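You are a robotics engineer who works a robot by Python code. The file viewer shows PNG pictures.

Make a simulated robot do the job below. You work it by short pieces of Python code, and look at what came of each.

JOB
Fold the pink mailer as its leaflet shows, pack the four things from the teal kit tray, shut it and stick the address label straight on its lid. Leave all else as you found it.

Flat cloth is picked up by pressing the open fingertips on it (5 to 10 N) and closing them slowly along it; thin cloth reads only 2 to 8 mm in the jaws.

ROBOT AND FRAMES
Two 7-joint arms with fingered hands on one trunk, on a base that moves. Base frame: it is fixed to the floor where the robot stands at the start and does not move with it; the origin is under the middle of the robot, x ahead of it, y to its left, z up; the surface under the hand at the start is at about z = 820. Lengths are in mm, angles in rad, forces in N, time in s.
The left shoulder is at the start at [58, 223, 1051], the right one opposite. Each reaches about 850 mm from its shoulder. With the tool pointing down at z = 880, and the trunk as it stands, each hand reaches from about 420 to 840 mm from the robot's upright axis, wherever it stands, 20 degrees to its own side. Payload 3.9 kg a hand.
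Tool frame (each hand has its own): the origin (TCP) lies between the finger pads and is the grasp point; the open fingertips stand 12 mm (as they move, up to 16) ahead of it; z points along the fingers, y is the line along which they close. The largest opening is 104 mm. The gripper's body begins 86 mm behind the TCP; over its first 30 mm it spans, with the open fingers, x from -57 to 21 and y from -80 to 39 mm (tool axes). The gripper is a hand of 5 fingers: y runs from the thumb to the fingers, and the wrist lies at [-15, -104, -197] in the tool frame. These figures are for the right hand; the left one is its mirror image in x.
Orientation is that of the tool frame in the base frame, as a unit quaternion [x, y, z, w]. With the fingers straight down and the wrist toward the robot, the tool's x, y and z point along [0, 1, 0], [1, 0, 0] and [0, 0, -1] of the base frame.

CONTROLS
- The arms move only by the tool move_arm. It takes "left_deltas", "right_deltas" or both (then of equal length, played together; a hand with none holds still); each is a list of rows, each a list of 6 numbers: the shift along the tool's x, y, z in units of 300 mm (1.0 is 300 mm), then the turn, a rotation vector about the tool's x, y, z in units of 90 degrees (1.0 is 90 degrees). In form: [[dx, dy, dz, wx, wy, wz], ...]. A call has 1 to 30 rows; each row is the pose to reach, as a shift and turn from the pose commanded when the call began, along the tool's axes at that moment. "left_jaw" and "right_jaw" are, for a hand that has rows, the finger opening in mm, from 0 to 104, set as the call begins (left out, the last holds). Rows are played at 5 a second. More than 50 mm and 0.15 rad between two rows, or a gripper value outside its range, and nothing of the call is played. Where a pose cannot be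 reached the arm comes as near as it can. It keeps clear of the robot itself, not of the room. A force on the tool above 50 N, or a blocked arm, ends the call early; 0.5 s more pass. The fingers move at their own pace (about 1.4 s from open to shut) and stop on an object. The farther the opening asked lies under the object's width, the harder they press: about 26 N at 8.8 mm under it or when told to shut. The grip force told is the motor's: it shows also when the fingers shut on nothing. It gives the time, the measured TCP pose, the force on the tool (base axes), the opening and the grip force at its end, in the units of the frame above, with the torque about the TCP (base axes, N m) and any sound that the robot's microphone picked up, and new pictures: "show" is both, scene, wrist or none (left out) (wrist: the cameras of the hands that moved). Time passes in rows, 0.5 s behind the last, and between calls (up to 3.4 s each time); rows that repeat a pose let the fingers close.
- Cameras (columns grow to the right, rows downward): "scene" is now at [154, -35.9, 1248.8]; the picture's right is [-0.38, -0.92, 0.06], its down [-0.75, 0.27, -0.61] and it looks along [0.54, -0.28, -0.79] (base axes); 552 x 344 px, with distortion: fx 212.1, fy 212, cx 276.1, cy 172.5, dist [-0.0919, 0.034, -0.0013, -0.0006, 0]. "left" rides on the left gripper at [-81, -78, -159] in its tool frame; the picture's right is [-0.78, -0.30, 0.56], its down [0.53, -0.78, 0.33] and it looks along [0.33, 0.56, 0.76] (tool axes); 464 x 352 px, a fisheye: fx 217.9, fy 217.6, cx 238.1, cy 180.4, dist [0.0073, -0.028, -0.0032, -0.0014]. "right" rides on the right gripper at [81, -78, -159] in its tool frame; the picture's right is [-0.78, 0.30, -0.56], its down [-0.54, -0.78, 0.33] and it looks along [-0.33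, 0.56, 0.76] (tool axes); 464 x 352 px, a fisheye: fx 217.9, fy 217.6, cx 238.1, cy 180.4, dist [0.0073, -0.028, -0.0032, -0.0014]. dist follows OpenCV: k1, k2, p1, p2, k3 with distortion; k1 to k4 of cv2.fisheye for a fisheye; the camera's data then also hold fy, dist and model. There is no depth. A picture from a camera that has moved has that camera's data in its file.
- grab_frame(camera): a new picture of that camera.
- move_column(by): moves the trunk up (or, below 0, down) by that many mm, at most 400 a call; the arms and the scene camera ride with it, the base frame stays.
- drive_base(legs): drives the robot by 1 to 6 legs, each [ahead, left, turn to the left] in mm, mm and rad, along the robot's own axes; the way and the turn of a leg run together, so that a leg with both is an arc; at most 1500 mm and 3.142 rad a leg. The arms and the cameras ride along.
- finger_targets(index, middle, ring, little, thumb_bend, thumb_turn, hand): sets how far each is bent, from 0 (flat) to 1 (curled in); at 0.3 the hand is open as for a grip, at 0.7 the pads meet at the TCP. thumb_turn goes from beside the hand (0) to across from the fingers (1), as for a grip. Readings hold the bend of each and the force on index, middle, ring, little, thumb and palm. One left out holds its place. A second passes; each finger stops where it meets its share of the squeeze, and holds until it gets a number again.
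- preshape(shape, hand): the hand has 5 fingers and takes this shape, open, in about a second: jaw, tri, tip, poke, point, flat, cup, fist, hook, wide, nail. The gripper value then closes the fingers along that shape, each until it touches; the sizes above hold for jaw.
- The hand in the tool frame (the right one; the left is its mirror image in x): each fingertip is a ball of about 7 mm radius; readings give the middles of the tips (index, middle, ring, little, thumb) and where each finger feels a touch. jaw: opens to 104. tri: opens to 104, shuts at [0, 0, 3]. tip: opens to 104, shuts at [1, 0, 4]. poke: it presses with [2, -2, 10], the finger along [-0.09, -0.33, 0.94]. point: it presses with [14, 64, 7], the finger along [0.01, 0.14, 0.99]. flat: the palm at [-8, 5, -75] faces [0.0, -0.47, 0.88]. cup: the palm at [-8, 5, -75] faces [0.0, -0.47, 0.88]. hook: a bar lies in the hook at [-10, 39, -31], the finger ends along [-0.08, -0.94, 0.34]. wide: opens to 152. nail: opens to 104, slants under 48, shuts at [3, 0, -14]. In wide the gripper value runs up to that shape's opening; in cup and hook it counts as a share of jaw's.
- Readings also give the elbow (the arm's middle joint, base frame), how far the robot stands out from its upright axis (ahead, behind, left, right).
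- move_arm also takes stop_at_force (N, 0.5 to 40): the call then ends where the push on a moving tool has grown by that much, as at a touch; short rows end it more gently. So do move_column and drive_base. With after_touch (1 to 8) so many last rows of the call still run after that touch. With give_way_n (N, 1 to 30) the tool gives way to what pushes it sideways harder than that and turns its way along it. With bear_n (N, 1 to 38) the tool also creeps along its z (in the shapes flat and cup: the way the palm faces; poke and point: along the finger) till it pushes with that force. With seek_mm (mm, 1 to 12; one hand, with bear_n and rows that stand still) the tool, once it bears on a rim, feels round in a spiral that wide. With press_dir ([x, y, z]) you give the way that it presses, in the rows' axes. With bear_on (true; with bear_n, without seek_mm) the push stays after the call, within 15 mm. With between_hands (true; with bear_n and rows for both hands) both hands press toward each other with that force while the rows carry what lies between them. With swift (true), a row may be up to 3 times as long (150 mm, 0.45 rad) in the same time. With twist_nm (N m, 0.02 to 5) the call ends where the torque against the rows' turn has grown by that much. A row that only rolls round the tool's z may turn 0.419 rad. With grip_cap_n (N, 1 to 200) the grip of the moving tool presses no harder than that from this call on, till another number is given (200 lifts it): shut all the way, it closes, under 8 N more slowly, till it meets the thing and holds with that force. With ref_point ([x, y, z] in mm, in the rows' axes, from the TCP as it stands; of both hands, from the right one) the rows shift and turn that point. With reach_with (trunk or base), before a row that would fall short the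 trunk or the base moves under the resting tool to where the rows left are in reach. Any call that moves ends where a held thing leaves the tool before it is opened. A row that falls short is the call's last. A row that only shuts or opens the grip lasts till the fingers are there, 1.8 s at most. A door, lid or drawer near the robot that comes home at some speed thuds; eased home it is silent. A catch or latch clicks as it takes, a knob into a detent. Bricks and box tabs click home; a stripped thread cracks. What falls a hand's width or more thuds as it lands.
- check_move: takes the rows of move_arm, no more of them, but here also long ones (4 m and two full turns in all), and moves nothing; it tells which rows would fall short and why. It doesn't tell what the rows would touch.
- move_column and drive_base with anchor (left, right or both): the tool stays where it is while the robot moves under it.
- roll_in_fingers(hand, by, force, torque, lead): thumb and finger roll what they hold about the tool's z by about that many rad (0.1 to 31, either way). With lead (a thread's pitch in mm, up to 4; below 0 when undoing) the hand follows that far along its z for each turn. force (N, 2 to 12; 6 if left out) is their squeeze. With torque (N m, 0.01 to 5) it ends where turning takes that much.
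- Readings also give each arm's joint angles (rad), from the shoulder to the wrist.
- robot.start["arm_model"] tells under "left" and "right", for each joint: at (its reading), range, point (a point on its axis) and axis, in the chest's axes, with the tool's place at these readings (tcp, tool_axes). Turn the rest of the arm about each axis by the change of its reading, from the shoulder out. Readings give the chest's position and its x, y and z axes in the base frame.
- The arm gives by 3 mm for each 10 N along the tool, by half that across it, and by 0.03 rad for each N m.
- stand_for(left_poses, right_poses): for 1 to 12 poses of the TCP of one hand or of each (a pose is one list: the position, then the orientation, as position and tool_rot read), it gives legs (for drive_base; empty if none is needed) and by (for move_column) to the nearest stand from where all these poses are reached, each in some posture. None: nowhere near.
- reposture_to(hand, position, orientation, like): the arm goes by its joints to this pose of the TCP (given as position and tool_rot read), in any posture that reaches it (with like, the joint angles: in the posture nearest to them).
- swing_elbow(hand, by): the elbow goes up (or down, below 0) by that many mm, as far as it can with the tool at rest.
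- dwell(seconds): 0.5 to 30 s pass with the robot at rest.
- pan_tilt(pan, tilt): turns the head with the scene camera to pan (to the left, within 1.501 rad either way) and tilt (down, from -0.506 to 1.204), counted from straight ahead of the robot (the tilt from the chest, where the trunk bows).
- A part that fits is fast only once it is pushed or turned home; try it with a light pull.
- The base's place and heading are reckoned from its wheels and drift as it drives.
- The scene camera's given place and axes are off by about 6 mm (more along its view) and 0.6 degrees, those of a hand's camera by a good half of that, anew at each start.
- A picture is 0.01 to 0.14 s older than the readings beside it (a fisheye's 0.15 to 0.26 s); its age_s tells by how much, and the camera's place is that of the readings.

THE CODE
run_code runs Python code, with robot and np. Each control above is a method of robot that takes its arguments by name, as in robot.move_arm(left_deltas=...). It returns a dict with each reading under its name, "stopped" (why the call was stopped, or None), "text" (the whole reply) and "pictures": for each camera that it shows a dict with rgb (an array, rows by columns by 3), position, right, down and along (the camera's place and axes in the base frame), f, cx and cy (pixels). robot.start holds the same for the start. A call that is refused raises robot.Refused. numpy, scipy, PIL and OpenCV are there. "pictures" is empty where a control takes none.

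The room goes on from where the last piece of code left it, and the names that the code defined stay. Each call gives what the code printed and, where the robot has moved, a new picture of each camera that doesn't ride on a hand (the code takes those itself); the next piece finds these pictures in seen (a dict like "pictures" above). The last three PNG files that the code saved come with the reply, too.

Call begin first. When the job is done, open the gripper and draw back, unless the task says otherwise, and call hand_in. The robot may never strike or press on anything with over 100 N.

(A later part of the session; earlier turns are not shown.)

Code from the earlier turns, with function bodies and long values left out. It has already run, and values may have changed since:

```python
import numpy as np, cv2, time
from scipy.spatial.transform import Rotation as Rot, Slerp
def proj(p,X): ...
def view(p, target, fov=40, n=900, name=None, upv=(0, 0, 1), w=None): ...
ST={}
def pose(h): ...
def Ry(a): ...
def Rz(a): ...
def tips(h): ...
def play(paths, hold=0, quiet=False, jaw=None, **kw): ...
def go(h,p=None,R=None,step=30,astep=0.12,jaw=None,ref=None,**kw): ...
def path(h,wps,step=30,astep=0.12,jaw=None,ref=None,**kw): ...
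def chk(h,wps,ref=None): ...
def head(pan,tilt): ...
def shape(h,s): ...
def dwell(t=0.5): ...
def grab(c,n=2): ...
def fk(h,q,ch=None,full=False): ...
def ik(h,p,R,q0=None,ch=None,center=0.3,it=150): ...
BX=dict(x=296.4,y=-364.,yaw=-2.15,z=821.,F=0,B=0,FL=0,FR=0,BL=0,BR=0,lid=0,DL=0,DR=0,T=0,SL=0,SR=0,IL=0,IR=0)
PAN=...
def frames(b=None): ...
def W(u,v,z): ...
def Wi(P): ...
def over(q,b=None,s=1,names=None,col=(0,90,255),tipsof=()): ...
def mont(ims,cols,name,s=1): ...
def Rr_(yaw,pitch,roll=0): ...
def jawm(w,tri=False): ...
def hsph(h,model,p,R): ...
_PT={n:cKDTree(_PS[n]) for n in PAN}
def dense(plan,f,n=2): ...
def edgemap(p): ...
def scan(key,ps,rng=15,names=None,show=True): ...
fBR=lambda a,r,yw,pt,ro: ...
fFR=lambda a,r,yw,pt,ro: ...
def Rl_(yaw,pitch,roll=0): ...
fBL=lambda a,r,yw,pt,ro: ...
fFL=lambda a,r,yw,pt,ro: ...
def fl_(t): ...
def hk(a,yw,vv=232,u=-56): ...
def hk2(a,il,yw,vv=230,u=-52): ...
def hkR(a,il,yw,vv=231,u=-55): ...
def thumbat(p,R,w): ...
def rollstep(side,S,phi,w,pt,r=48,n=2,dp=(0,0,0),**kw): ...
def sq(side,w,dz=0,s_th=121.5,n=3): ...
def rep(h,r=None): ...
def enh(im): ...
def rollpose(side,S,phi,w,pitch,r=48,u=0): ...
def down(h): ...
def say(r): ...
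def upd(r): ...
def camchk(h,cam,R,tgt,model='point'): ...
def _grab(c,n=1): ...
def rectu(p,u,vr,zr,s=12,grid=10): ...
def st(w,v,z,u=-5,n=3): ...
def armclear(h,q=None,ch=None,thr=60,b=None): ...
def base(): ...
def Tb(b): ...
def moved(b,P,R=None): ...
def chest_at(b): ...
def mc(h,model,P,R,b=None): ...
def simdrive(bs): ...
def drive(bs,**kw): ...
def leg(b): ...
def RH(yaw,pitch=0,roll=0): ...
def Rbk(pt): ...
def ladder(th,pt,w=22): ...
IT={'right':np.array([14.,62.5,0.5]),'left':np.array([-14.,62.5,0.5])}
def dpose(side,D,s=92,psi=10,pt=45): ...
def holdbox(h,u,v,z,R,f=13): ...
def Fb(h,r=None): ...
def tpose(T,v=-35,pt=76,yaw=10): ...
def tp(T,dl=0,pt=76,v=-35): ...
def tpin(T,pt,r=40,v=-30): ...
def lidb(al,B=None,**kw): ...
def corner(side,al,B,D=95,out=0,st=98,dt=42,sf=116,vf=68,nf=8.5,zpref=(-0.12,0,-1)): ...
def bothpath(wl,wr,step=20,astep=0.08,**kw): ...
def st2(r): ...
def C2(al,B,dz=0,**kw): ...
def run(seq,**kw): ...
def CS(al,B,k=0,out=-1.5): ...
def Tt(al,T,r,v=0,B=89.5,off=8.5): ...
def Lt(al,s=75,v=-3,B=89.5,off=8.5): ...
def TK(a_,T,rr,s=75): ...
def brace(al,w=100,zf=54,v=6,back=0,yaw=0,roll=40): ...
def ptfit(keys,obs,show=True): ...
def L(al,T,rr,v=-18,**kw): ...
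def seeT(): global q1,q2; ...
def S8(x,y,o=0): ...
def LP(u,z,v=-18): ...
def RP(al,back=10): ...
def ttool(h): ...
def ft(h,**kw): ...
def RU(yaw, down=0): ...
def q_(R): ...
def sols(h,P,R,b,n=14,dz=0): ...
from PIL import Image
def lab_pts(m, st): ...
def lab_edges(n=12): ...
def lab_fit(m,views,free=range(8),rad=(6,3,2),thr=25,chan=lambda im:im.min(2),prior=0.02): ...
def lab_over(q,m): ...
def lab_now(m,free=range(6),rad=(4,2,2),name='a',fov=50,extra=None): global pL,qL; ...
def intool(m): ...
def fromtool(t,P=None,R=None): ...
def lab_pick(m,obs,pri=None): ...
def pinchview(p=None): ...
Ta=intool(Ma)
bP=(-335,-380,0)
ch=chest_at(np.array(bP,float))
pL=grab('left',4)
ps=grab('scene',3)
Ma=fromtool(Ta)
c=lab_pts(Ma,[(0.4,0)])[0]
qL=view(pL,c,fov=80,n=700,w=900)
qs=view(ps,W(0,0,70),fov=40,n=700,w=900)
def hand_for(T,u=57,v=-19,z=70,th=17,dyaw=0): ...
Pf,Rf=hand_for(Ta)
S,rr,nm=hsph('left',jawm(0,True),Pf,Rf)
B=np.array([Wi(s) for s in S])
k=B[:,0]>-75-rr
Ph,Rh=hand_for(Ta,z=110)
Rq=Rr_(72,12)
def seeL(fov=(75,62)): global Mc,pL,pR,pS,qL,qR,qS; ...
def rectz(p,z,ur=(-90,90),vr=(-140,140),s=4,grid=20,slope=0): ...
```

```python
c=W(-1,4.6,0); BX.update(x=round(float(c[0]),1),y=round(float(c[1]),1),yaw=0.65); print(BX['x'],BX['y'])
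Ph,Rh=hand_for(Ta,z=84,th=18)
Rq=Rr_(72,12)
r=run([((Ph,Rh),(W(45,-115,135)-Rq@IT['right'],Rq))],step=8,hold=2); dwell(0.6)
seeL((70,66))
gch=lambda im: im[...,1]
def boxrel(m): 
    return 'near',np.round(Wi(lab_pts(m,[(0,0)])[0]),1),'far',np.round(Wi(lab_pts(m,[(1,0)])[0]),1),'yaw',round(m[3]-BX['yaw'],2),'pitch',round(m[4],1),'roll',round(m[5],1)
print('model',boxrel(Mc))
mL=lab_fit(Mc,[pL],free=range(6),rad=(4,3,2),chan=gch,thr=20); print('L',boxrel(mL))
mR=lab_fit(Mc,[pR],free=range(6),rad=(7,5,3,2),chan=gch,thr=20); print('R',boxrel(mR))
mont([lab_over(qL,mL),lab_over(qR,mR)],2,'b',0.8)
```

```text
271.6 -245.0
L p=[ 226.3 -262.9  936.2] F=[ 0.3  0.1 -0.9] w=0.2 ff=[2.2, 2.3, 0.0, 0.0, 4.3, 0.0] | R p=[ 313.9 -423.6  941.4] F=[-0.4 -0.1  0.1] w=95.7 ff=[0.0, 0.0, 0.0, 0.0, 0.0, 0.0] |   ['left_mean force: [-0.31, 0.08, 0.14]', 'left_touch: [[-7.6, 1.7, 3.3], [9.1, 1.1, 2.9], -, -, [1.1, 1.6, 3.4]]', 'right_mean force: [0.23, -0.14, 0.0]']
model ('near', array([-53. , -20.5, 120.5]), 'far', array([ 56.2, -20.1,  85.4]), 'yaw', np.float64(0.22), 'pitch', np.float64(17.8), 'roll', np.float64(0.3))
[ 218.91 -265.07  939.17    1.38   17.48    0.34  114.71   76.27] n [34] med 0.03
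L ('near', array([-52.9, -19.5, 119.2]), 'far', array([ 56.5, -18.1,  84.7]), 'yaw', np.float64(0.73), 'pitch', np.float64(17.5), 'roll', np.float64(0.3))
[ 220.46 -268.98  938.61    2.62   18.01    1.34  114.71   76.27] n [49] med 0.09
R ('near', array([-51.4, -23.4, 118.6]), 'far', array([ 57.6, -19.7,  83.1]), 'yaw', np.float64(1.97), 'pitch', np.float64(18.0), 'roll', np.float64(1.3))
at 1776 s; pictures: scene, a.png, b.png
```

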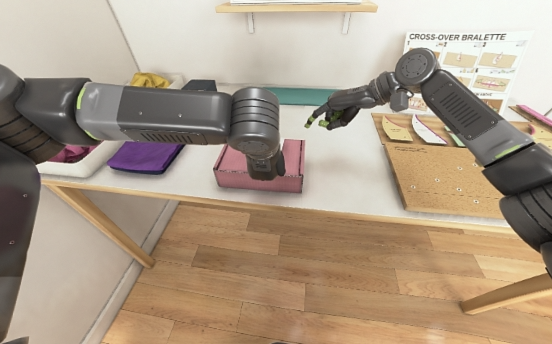

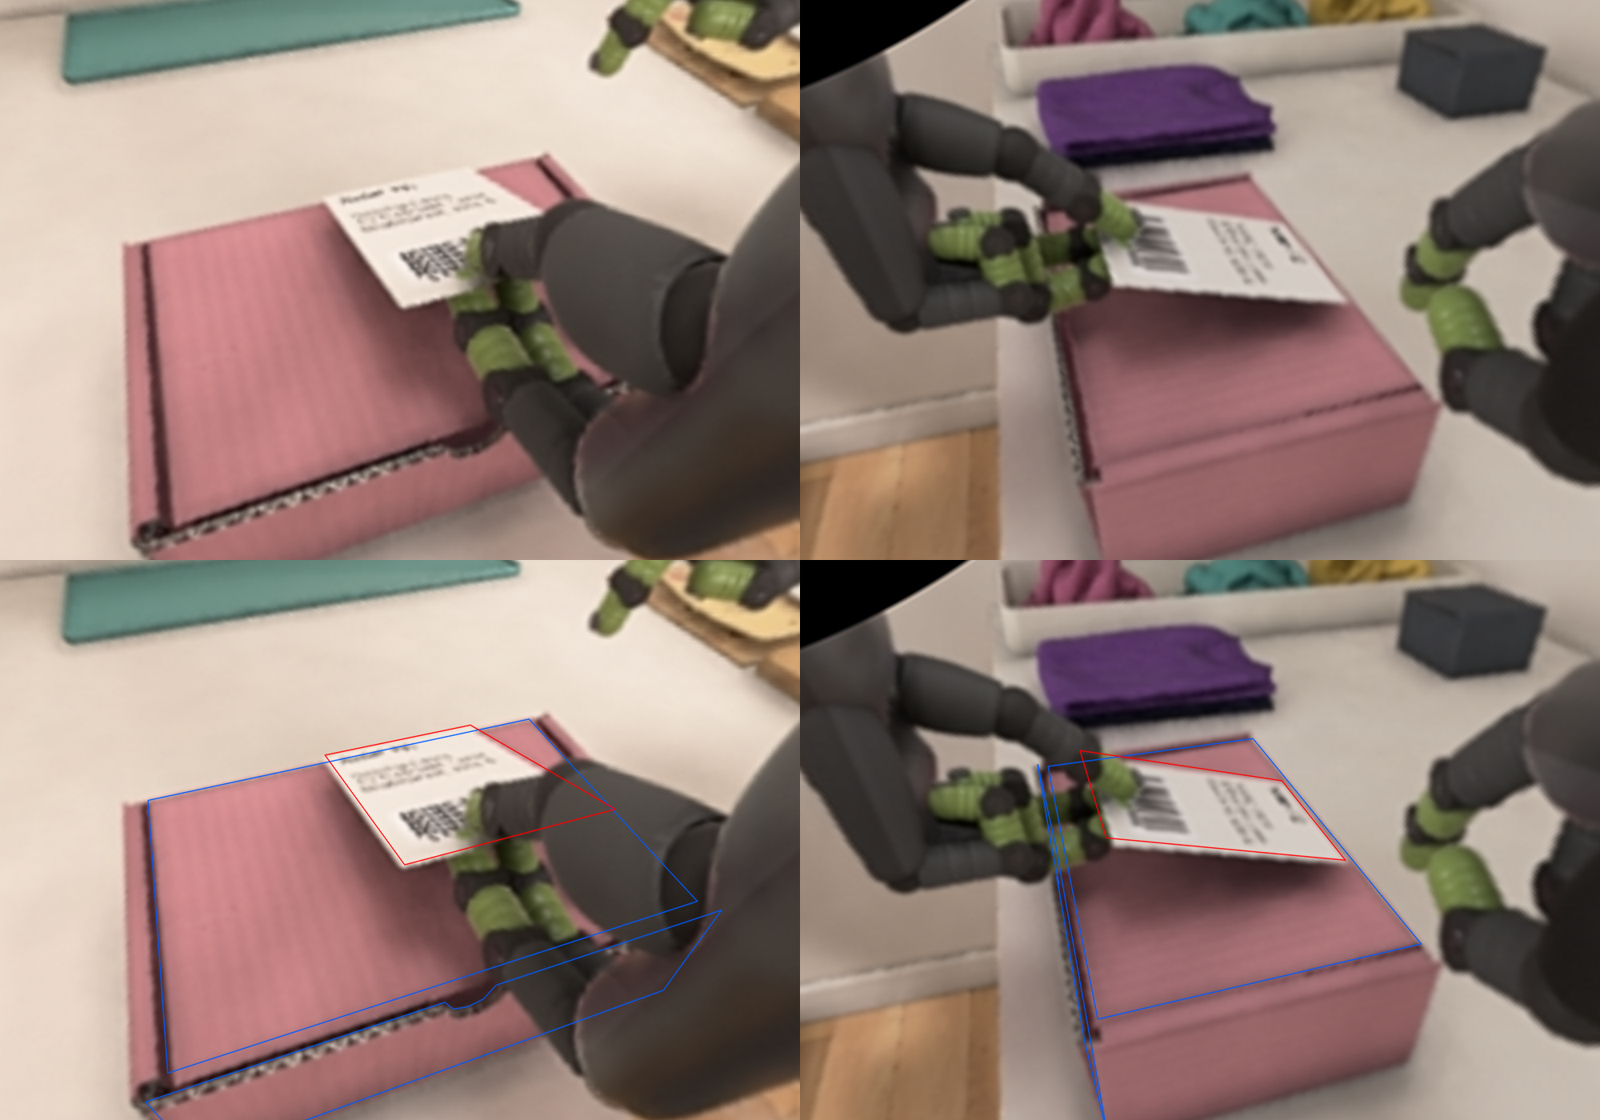

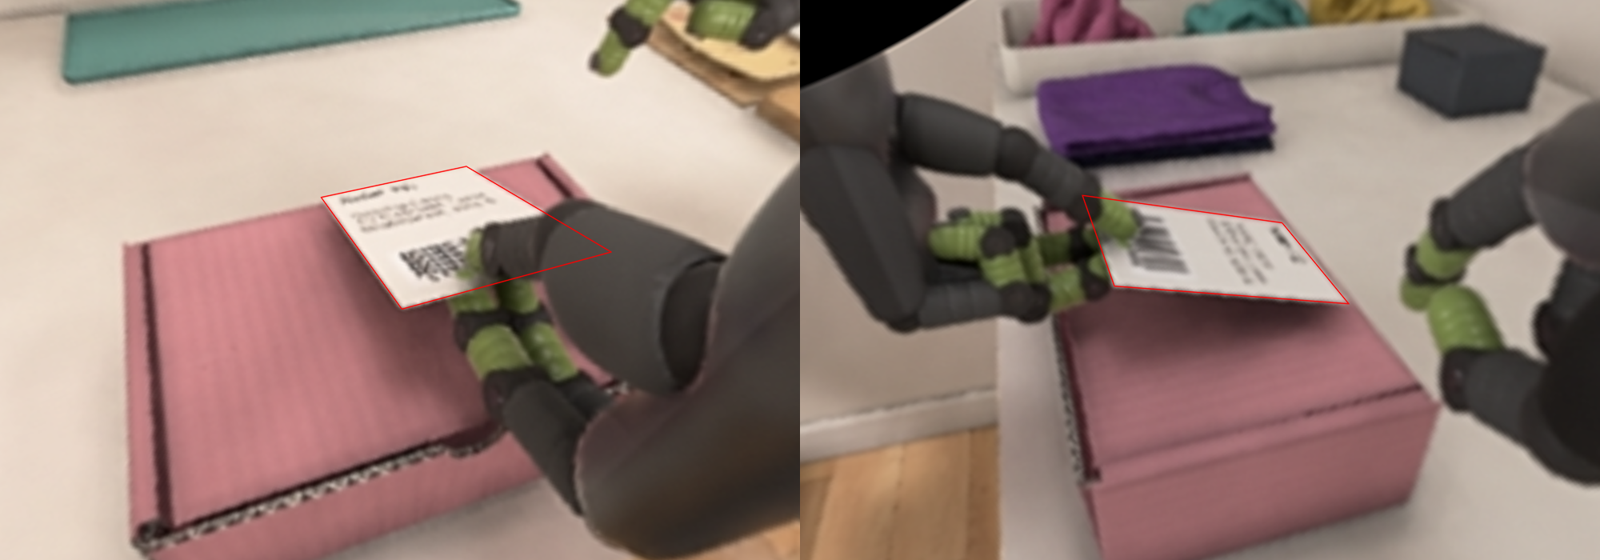

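```python
Ta=intool(mL)
Ph,Rh=hand_for(Ta,z=74.5,th=17.5,dyaw=-0.35)
r=go('left',Ph,Rh,step=2,astep=0.01,hold=2); r=go('left',Ph,Rh,hold=2,quiet=True); dwell(0.6)
seeL((70,66))
print('model',boxrel(Mc))
mL=lab_fit(Mc,[pL],free=range(6),rad=(4,3,2),chan=gch,thr=20); print('L',boxrel(mL))
mR=lab_fit(Mc,[pR],free=range(6),rad=(7,5,3,2),chan=gch,thr=20); print('R',boxrel(mR))
mont([lab_over(qL,mL),lab_over(qR,mR)],2,'a',0.8)
mont([rectz(pL,71,ur=(-10,90),vr=(-125,130),s=5),rectz(pR,71,ur=(-10,90),vr=(-125,130),s=5)],1,'b',1)
```

```text
L p=[ 229.  -260.   925.3] F=[0.1 0.5 0.3] w=0.2 ff=[2.0, 2.2, 0.0, 0.0, 4.3, 0.0] |   ['left_mean force: [-0.03, -0.05, -0.08]', 'left_touch: [[-7.3, 1.0, 2.8], [8.9, 0.5, 2.9], -, -, [-0.7, 0.0, 3.7]]', 'right_mean force: [0.1, 0.24, 0.11]']
model ('near', array([-52. , -19.3, 109.6]), 'far', array([ 57.5, -20.5,  75.3]), 'yaw', np.float64(-0.61), 'pitch', np.float64(17.4), 'roll', np.float64(-0.1))
[ 219.08 -264.69  929.7     0.24   17.51    0.07  114.71   76.27] n [46] med 0.01
L ('near', array([-52.7, -19.1, 109.7]), 'far', array([ 56.6, -19.9,  75.2]), 'yaw', np.float64(-0.41), 'pitch', np.float64(17.5), 'roll', np.float64(0.1))
[ 221.08 -268.56  928.86    0.88   17.76    0.58  114.71   76.27] n [51] med 0.04
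R ('near', array([-50.8, -23. , 108.9]), 'far', array([ 58.5, -22.5,  73.9]), 'yaw', np.float64(0.23), 'pitch', np.float64(17.8), 'roll', np.float64(0.6))
at 1779 s; pictures: scene, a.png, b.png
```

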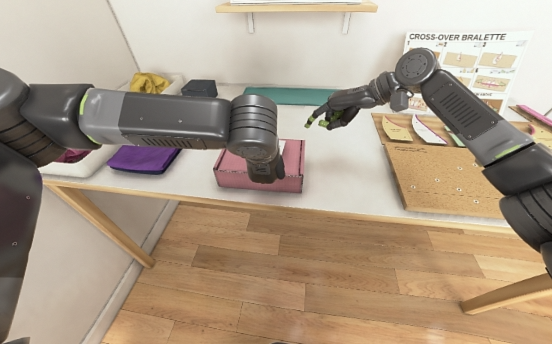

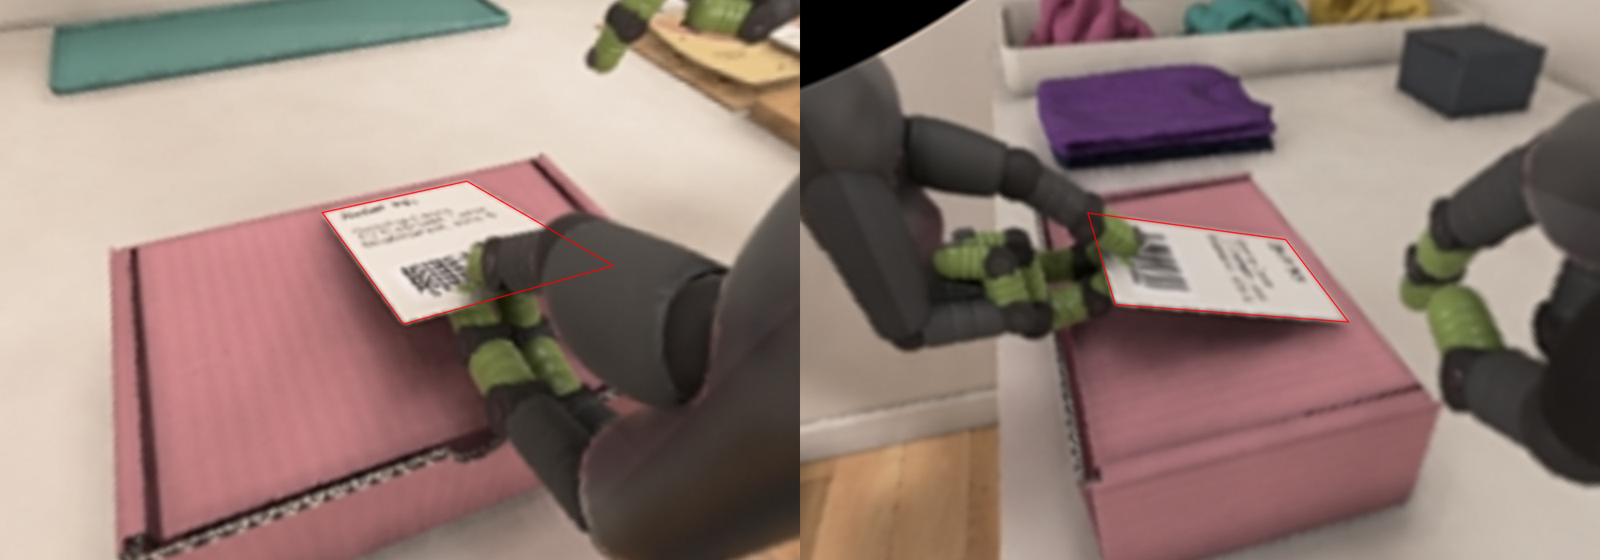

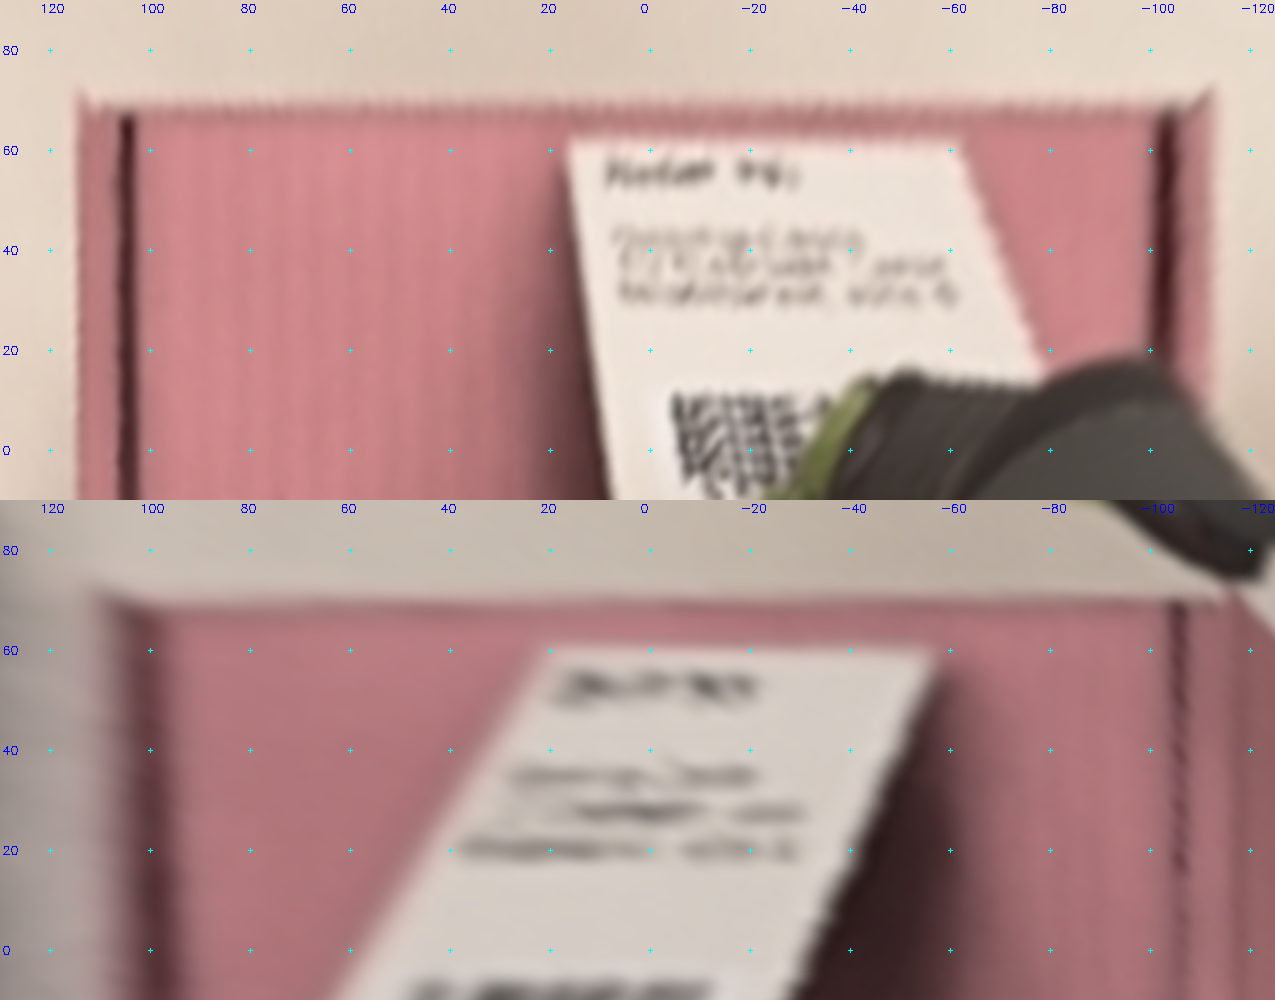

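```python
Ta=intool(mL)
Rq=Rr_(82,5)
print(chk('right',[(W(48,-20,120),Rq),(W(48,-20,79),Rq)],ref=IT['right']))
r=go('right',W(48,-20,112),Rq,ref=IT['right'],step=15)
Ph,Rh=hand_for(Ta,z=70.8,th=17.5,dyaw=0)
r=go('left',Ph,Rh,step=1,astep=0.01,hold=2); dwell(0.6)
st2(ST)
seeL((70,66))
mL=lab_fit(Mc,[pL],free=range(6),rad=(4,3,2),chan=gch,thr=20); print('L',boxrel(mL))
mR=lab_fit(Mc,[pR],free=range(6),rad=(7,5,3,2),chan=gch,thr=20); print('R',boxrel(mR))
mont([qL['rgb'],qR['rgb']],2,'a',0.8)
```

```text
every row is in reach
right fingertips at the last pose, as now bent (base frame): [[320.0, -265.0, 899.0], [334.0, -341.0, 950.0], [349.0, -345.0, 956.0], [360.0, -348.0, 960.0], [312.0, -298.0, 924.0]]
R p=[ 325.6 -326.6  927.5] F=[ 0.3 -0.4 -1.3] w=95.7 ff=[0.0, 0.0, 0.0, 0.0, 0.1, 0.0] |   ['left_touch: [[-7.9, 1.0, 3.5], [9.6, 1.7, 3.3], -, -, [0.1, -0.1, 3.0]]']
L p=[ 228.  -263.7  922.5] F=[ 0.6 -0.2  0.4] w=0.2 ff=[2.1, 2.2, 0.1, 0.0, 4.2, 0.0] |   ['left_mean force: [-0.21, -0.16, -0.17]', 'left_touch: [[-8.3, 0.8, 3.2], [9.4, 0.8, 3.2], -, -, [0.0, -0.4, 3.1]]', 'right_mean force: [0.16, 0.03, -0.16]']
   left [-0.15  0.   -0.12] 0.2 [2.0, 2.2, 0.0, 0.0, 4.2, 0.0] idx [-42.1 -10.2  94.5] th [-38.6 -18.9 105.6]
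   right [ 0.36 -0.08 -0.21] 95.7 [0.0, 0.0, 0.1, 0.0, 0.1, 0.1] idx [ 47.1 -19.1 112.4] th [ 39.9 -51.7 135.8]
[ 220.07 -266.48  922.91    0.85   16.5    -0.37  114.71   76.27] n [41] med 0.05
L ('near', array([-51.8, -20.9, 102.9]), 'far', array([ 58.2, -20.5,  70.3]), 'yaw', np.float64(0.2), 'pitch', np.float64(16.5), 'roll', np.float64(-0.4))
[ 219.75 -253.65  906.55    3.39   18.95    9.02  114.71   76.27] n [45] med 0.17
R ('near', array([-51.9,  -8.1,  86.6]), 'far', array([56.4, -2.9, 49.3]), 'yaw', np.float64(2.74), 'pitch', np.float64(19.0), 'roll', np.float64(9.0))
at 1783 s; pictures: scene, a.png
```

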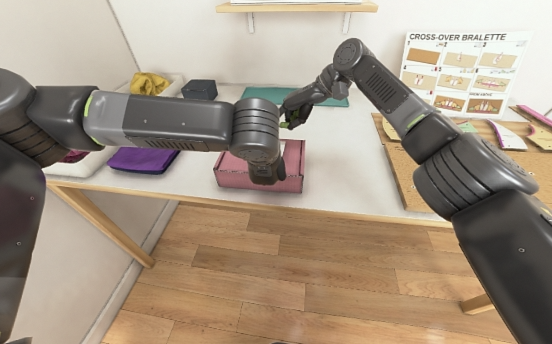

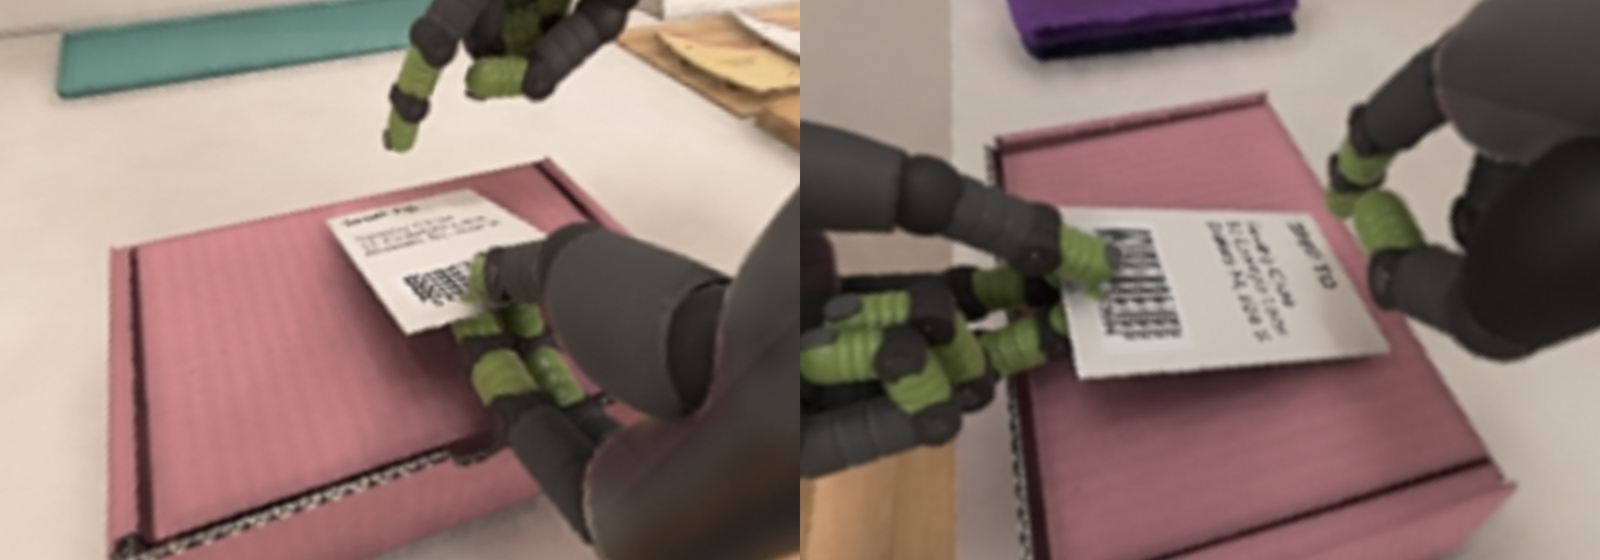

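```python
r=go('right',W(49.5,-20,90),Rq,ref=IT['right'],step=8,hold=1,quiet=True)
r=go('right',W(49.5,-20,86),Rq,ref=IT['right'],step=2,hold=1,quiet=True)
print(np.round(Wi(tips('right')[0]),1))
r=go('right',W(49.5,-20,76),Rq,ref=IT['right'],step=0.8,stop_at_force=1.8)
r=dwell(0.6); st2(r)
seeL((70,66))
mL=lab_fit(mL,[pL],free=range(6),rad=(3,2,2),chan=gch,thr=20); print('L',boxrel(mL))
mont([qL['rgb'],qR['rgb']],2,'a',0.8)
```

```text
[ 49.9 -23.4  86.3]
R p=[ 327.5 -328.9  894.5] F=[0.  0.4 1.2] w=95.7 ff=[0.8, 0.0, 0.0, 0.1, 0.1, 0.1] |  STOP stopped in row 12 (right hand): the force on the tool changed by as mu ['left_touch: [[-7.6, 0.9, 2.6], [9.1, 0.9, 2.7], -, -, [0.3, 1.0, 3.0]]', 'right_touch: [[15.7, 62.2, 5.4], -, -, -, -]']
   left [-0.01  0.17 -0.19] 0.2 [2.1, 2.2, 0.0, 0.0, 4.2, 0.0] idx [-42.2 -10.2  94.6] th [-38.7 -18.9 105.7]
   right [0.24 0.14 1.01] 0.0 [1.5, 0.1, 0.0, 0.0, 0.0, 0.0] idx [ 49.9 -21.3  80.5] th [ 41.4 -55.1 103.9]
[ 220.1  -266.6   922.78    0.81   16.44   -0.54  114.71   76.27] n [33] med 0.02
L ('near', array([-51.7, -21. , 102.8]), 'far', array([ 58.3, -20.7,  70.3]), 'yaw', np.float64(0.16), 'pitch', np.float64(16.4), 'roll', np.float64(-0.5))
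at 1790 s; pictures: scene, a.png
```

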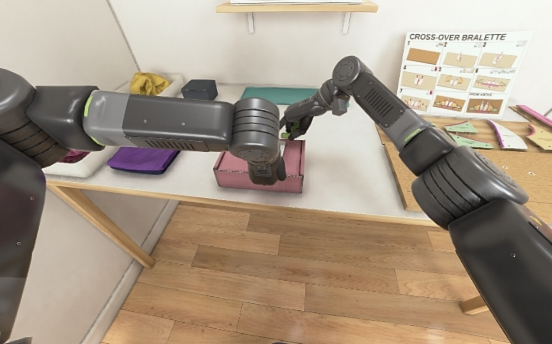

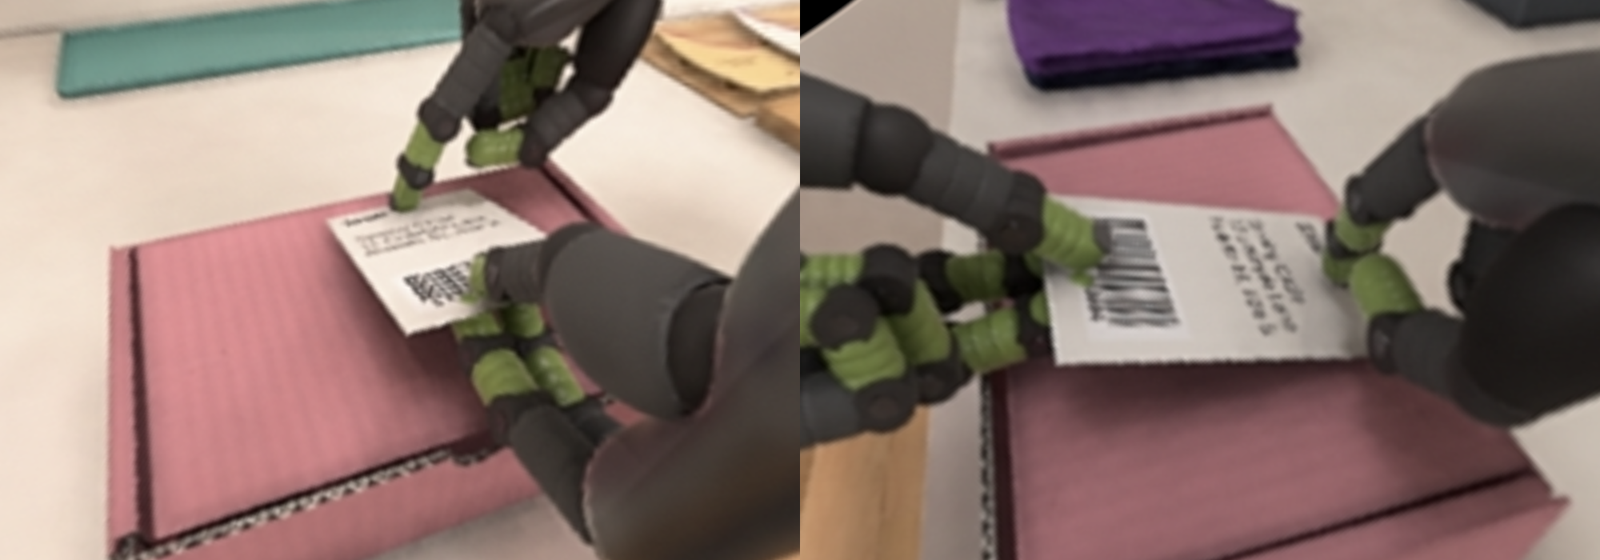

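```python
P,R=pose('left'); ball=np.array([0.3,6,4.4]); b0=P+R@ball; print(np.round(Wi(b0),1), 'slope',np.degrees(np.arcsin(-R[2,2])).round(1))
ax=Rz(BX['yaw'])@np.array([0,1.,0])
def tilt(d): return Rot.from_rotvec(ax*np.radians(d)).as_matrix()@R
for d in (0,8,15,22,30):
    Rn=tilt(d)
    for u in (-44,-56,-64):
        Pn=W(u,-19,90)-Rn@ball; S,rr,nm=hsph('left',jawm(0,True),Pn,Rn); B=np.array([Wi(s) for s in S]); k=B[:,0]>-76-rr*0.7
        i=np.argmin(np.where(k,B[:,2]-rr,999)); print(d,u,'ball above lowest',round(90-(B[i,2]-rr[i]),1),nm[i] if nm is not None else '',np.round(B[i]),end=' | ')
    q,e,m=ik('left',Pn,Rn,np.array(ST['left_joint angles'])); print(round(e,1),round(m,2))
```

```text
[-41.9 -18.8  95.1] slope 21.3
0 -44 ball above lowest 17.1 f1_1 [-81. -28.  81.] | 0 -56 ball above lowest 15.7 f1_1 [-80. -28.  83.] | 0 -64 ball above lowest 12.3 f1_2 [-79. -28.  85.] | 0.0 0.47
8 -44 ball above lowest 12.4 f1_1 [-64. -28.  86.] | 8 -56 ball above lowest 12.4 f1_1 [-76. -28.  86.] | 8 -64 ball above lowest 10.2 f1_2 [-79. -28.  87.] | 0.0 0.57
15 -44 ball above lowest 9.9 f1_1 [-65. -28.  89.] | 15 -56 ball above lowest 9.9 f1_1 [-77. -28.  89.] | 15 -64 ball above lowest 8.3 f1_2 [-80. -28.  89.] | 0.0 0.56
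22 -44 ball above lowest 7.6 f1_2 [-45. -28.  89.] | 22 -56 ball above lowest 7.6 f1_2 [-57. -28.  89.] | 22 -64 ball above lowest 7.6 f1_2 [-65. -28.  89.] | 0.0 0.52
30 -44 ball above lowest 7.5 f1_2 [-45. -28.  90.] | 30 -56 ball above lowest 7.5 f1_2 [-57. -28.  90.] | 30 -64 ball above lowest 7.5 f1_2 [-65. -28.  90.] | 0.0 0.46
at 1790 s; pictures: none, as the robot has not moved
```

```python
r=play({'right':[pose('right')]*8},bear_n=2.5,bear_on=True,press_dir=down('right'),quiet=True); st2(r)
r=ft('left',thumb_bend=0.5); r=dwell(0.6); st2(r); print(ST['left_fingertips'],ST.get('right_still pressing with'))
seeL((70,66))
mL=lab_fit(mL,[pL],free=range(6),rad=(3,2,2),chan=gch,thr=20); print('L',boxrel(mL))
mont([qL['rgb'],qR['rgb']],2,'a',0.8)
```

```text
left [-0.39  0.05 -0.01] 0.2 [2.2, 2.3, 0.1, 0.0, 4.2, 0.0] idx [-42.3 -10.3  94.5] th [-38.8 -19.  105.6]
   right [0.79 0.1  2.19] 95.9 [2.4, 0.0, 0.0, 0.1, 0.0, 0.0] idx [ 49.1 -20.   79.5] th [ 40.6 -53.9 102.8]
   left [-0.38 -0.21 -0.26] 25.6 [0.2, 0.1, 0.0, 0.0, 0.0, 0.0] idx [-42.5  -9.   94.5] th [-27.5 -21.9 130.1]
   right [0.96 0.32 2.37] 0.0 [3.3, 0.0, 0.1, 0.0, 0.1, 0.0] idx [ 49.6 -21.5  80.5] th [ 41.  -54.1 104. ]
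[[-9.5, 6.7, 4.2], [8.7, 7.1, 3.7], [25.4, -4.8, -64.8], [35.8, -5.3, -71.0], [3.3, -31.9, 5.0]] 2.5
[ 222.42 -267.59  920.87    0.98   16.44   -0.38  114.71   76.27] n [32] med 0.01
L ('near', array([-49.4, -22. , 100.9]), 'far', array([ 60.6, -21.4,  68.4]), 'yaw', np.float64(0.33), 'pitch', np.float64(16.4), 'roll', np.float64(-0.4))
at 1794 s; pictures: scene, a.png
```

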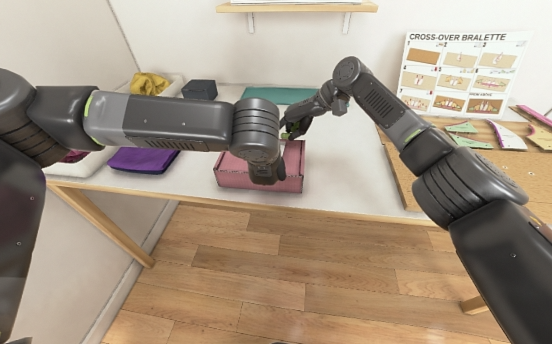

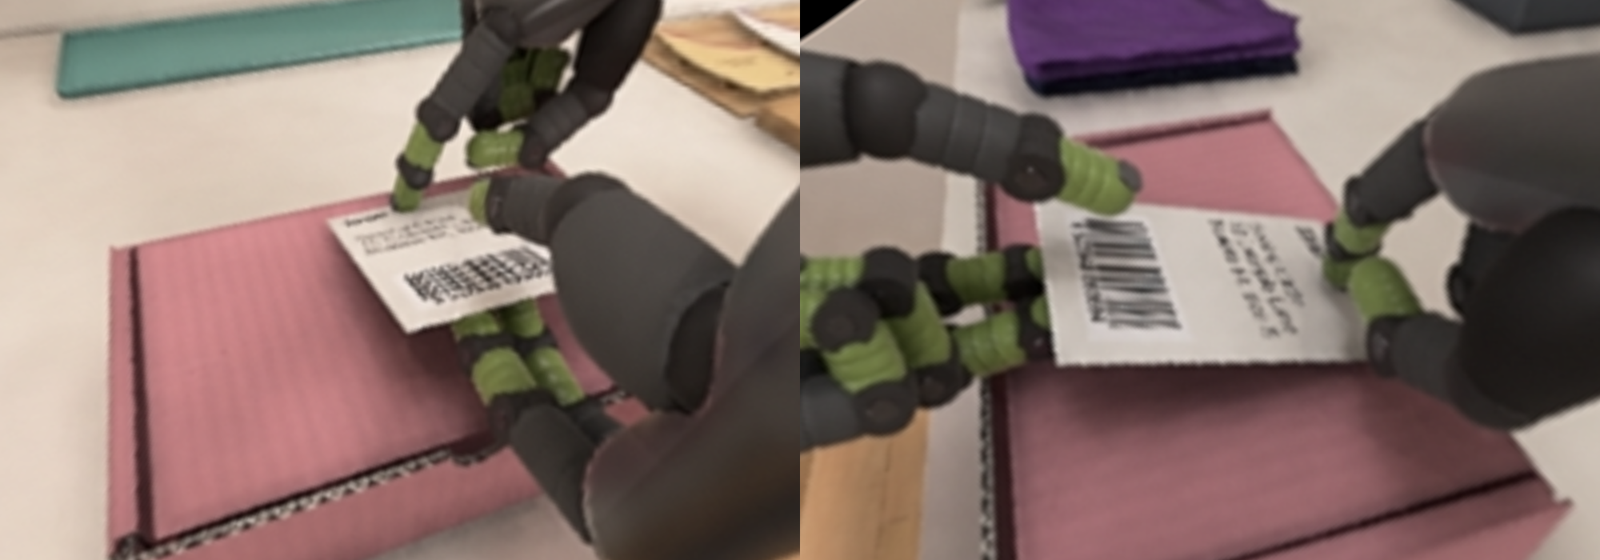

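```python
P,R=pose('left')
r=path('left',[(W(-43.5,-19,90),tilt(8)),(W(-46,-19,83.5),tilt(17))],step=0.8,astep=0.015,ref=ball,hold=2); r=dwell(0.6); st2(r)
seeL((70,66))
m0=mL.copy(); m0[4]=11; m0[:3]=W(58,-21,70.3)-Rz(m0[3])@Ry(11)@np.array([114.4,0,0])
mL=lab_fit(m0,[pL],free=range(6),rad=(5,3,2,2),chan=gch,thr=20); print('L',boxrel(mL))
mont([lab_over(qL,mL),qR['rgb']],2,'a',0.8)
```

```text
L p=[ 224.9 -264.1  910.7] F=[-0.5  0.2  0.8] w=26.4 ff=[0.2, 0.0, 0.0, 0.0, 0.0, 0.0] |   ['left_mean force: [-0.13, -0.34, -0.21]', 'right_mean force: [0.22, -0.44, 1.77]', 'right_still pressing with: 2.5', 'right_touch: [[14.9, 61.6, 4.7], -, -, -, -]']
   left [ 0.06  0.37 -0.14] 26.4 [0.1, 0.1, 0.0, 0.0, 0.0, 0.1] idx [-47.9  -9.   83.1] th [-22.  -22.8 113.7]
   right [ 0.4  -0.3   2.15] 96.0 [2.5, 0.0, 0.0, 0.0, 0.0, 0.0] idx [ 48.8 -20.2  78.1] th [ 40.7 -54.4 101.9]
[ 217.34 -267.84  910.85    0.83   10.32   -0.71  114.71   76.27] n [32] med 0.0
L ('near', array([-54.5, -22.2,  90.8]), 'far', array([ 58.3, -21.9,  70.3]), 'yaw', np.float64(0.18), 'pitch', np.float64(10.3), 'roll', np.float64(-0.7))
at 1799 s; pictures: scene, a.png
```

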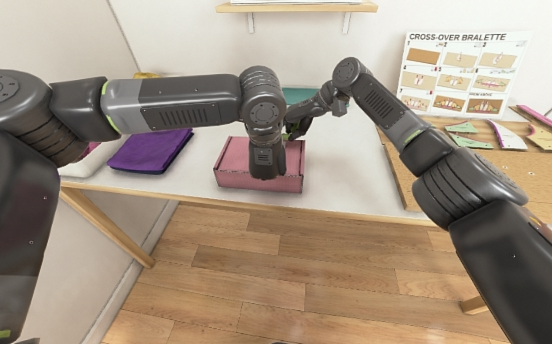

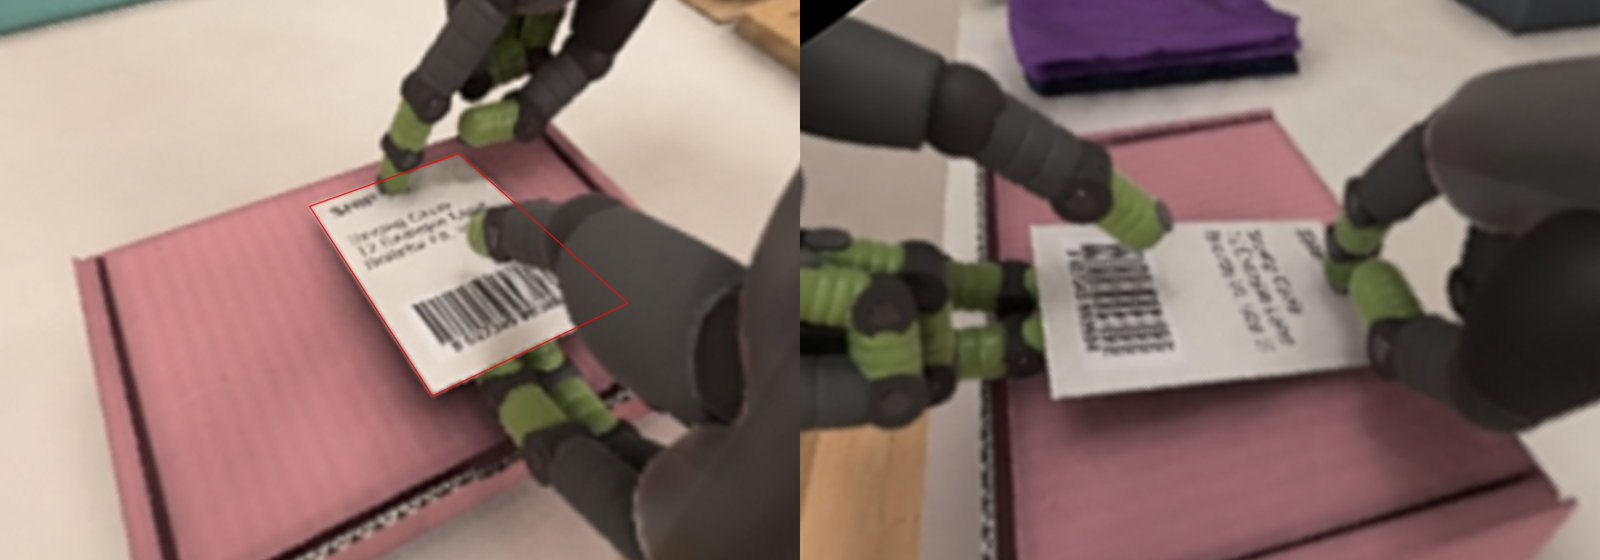

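```python
r=path('left',[(W(-49,-19,79.5),tilt(23)),(W(-57,-19,79.5),tilt(24)),(W(-67,-19,79.5),tilt(24))],step=0.7,astep=0.015,ref=ball,hold=2); r=dwell(1); st2(r)
seeL((70,66))
m0=mL.copy(); m0[4]=-2; m0[:3]=W(58,-21,70.3)-Rz(m0[3])@Ry(-2)@np.array([114.4,0,0])
mL=lab_fit(m0,[pL],free=range(6),rad=(5,3,2,2),chan=gch,thr=20); print('L',boxrel(mL))
mont([lab_over(qL,mL),qR['rgb']],2,'a',0.8)
```

```text
L p=[ 208.3 -264.2  906. ] F=[ 1.1 -0.3  0.1] w=27.9 ff=[0.1, 0.1, 0.0, 0.0, 0.0, 0.0] |   ['left_mean force: [0.47, -0.09, 0.22]', 'right_mean force: [0.31, -0.14, 1.85]', 'right_still pressing with: 2.5', 'right_touch: [[14.5, 63.3, 5.1], -, -, -, -]']
   left [-0.13  0.4   0.13] 27.9 [0.0, 0.0, 0.0, 0.0, 0.0, 0.0] idx [-66.4 -10.   78.2] th [-35.9 -22.3 107.7]
   right [-0.42  0.18  1.84] 95.9 [2.3, 0.1, 0.0, 0.0, 0.0, 0.1] idx [ 48.4 -20.   76.4] th [ 40.5 -54.3  98.9]
[ 213.49 -267.45  887.02    0.22   -1.63   -0.25  114.71   76.27] n [37] med 0.06
L ('near', array([-58.4, -21.8,  67. ]), 'far', array([ 56.3, -22.7,  70.3]), 'yaw', np.float64(-0.43), 'pitch', np.float64(-1.6), 'roll', np.float64(-0.3))
at 1808 s; pictures: scene, a.png
```

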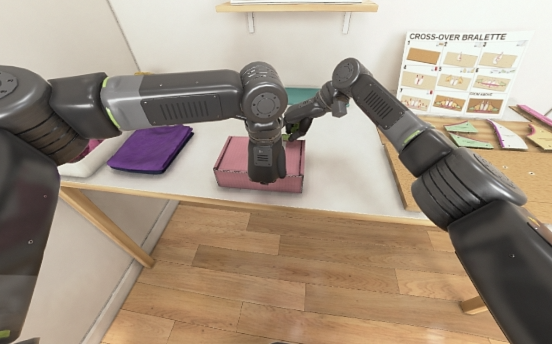

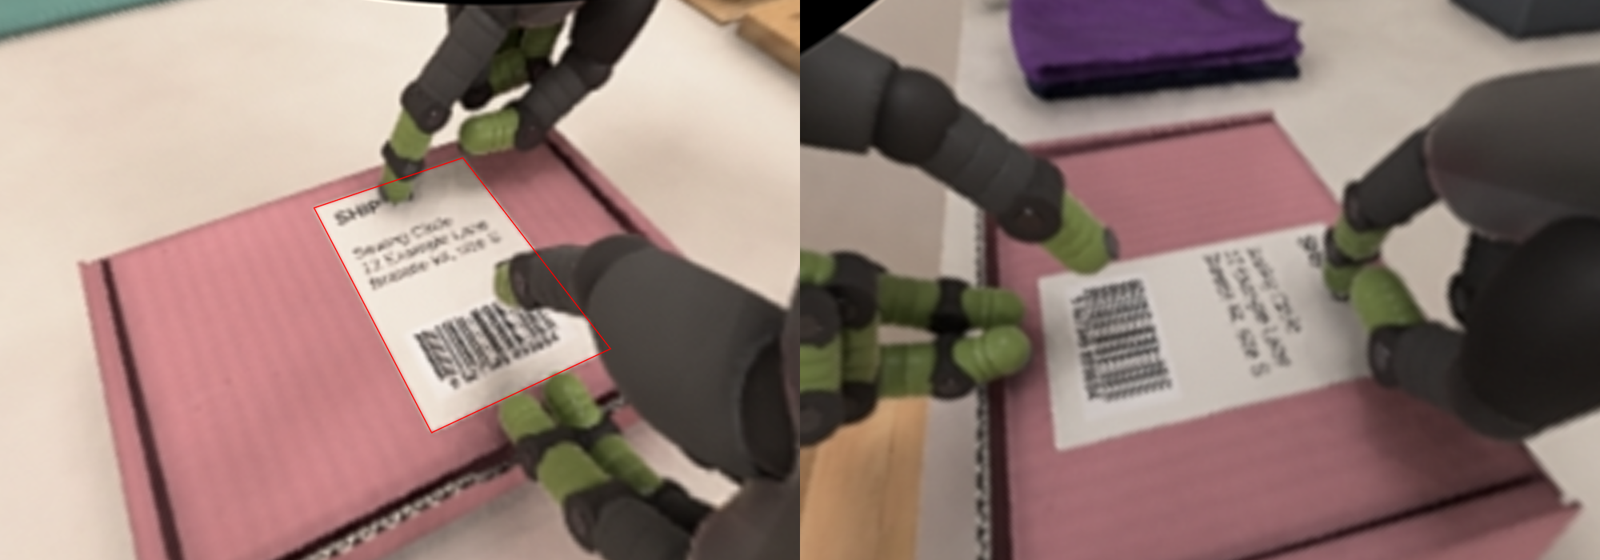

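```python
r=path('left',[(W(-80,-19,86),tilt(24)),(W(-120,0,125),tilt(24))],step=6,astep=0.05,ref=ball)
r=play({'right':[pose('right')]*10},bear_n=7,press_dir=down('right'),quiet=True); st2(r)
def dab(u,v,f=7,R=None,n=8):
    R=Rq if R is None else R
    zl=68.7+0.028*u+7
    p=Wi(pose('right')[0]+pose('right')[1]@IT['right'])
    path('right',[(W(p[0],p[1],max(p[2],75)+9),R),(W(u,v,zl+10),R)],step=10,ref=IT['right'],quiet=True)
    go('right',W(u,v,zl+4),R,ref=IT['right'],step=3,hold=1,quiet=True)
    go('right',W(u,v,zl-6),R,ref=IT['right'],step=1.2,stop_at_force=2.5,quiet=True)
    r=play({'right':[pose('right')]*n},bear_n=f,press_dir=down('right'),quiet=True)
    print((u,v),np.round(Wi(tips('right')[0]),1),ST['right_finger forces'][0],ST['right_force'])
dab(0,-21,8,n=10)
seeL((70,66))
mL=lab_fit(mL,[pL],free=range(6),rad=(5,3,2,2),chan=gch,thr=20); print('L',boxrel(mL))
mont([lab_over(qL,mL),qR['rgb']],2,'a',0.8)
```

```text
L p=[ 151.2 -244.4  954.7] F=[ 0.  -0.1  0.1] w=27.9 ff=[0.1, 0.1, 0.0, 0.0, 0.1, 0.1] |   ['right_still pressing with: 2.5', 'right_touch: [[13.7, 62.0, 5.1], -, -, -, -]']
   left [-0.01  0.04  0.03] 27.9 [0.0, 0.0, 0.0, 0.1, 0.0, 0.1] idx [-123.4   10.2  126.8] th [-93.1  -2.4 156.3]
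   right [-0.13 -0.43  5.78] 0.0 [7.1, 0.0, 0.0, 0.0, 0.0, 0.0] idx [ 48.5 -19.8  76. ] th [ 40.2 -54.   98.3]
  off target right [ 0.   0.4 -4.4] 0.013
R p=[ 277.7 -330.6  890. ] F=[ 0.1 -0.7  0.8] w=96.0 ff=[1.0, 0.0, 0.0, 0.0, 0.0, 0.0] |  STOP stopped in row 8 (right hand): the force on the tool changed by as muc ['right_touch: [[14.0, 62.5, 4.3], -, -, -, -]']
(0, -21) [ -0.  -19.8  73.5] 8.3 [-1.1, -0.7, 8.0]
[ 214.57 -268.04  885.93    0.34   -2.21   -0.29  114.71   76.27] n [45] med 0.0
L ('near', array([-57.3, -22.4,  65.9]), 'far', array([ 57.3, -23. ,  70.4]), 'yaw', np.float64(-0.31), 'pitch', np.float64(-2.2), 'roll', np.float64(-0.3))
at 1820 s; pictures: scene, a.png
```

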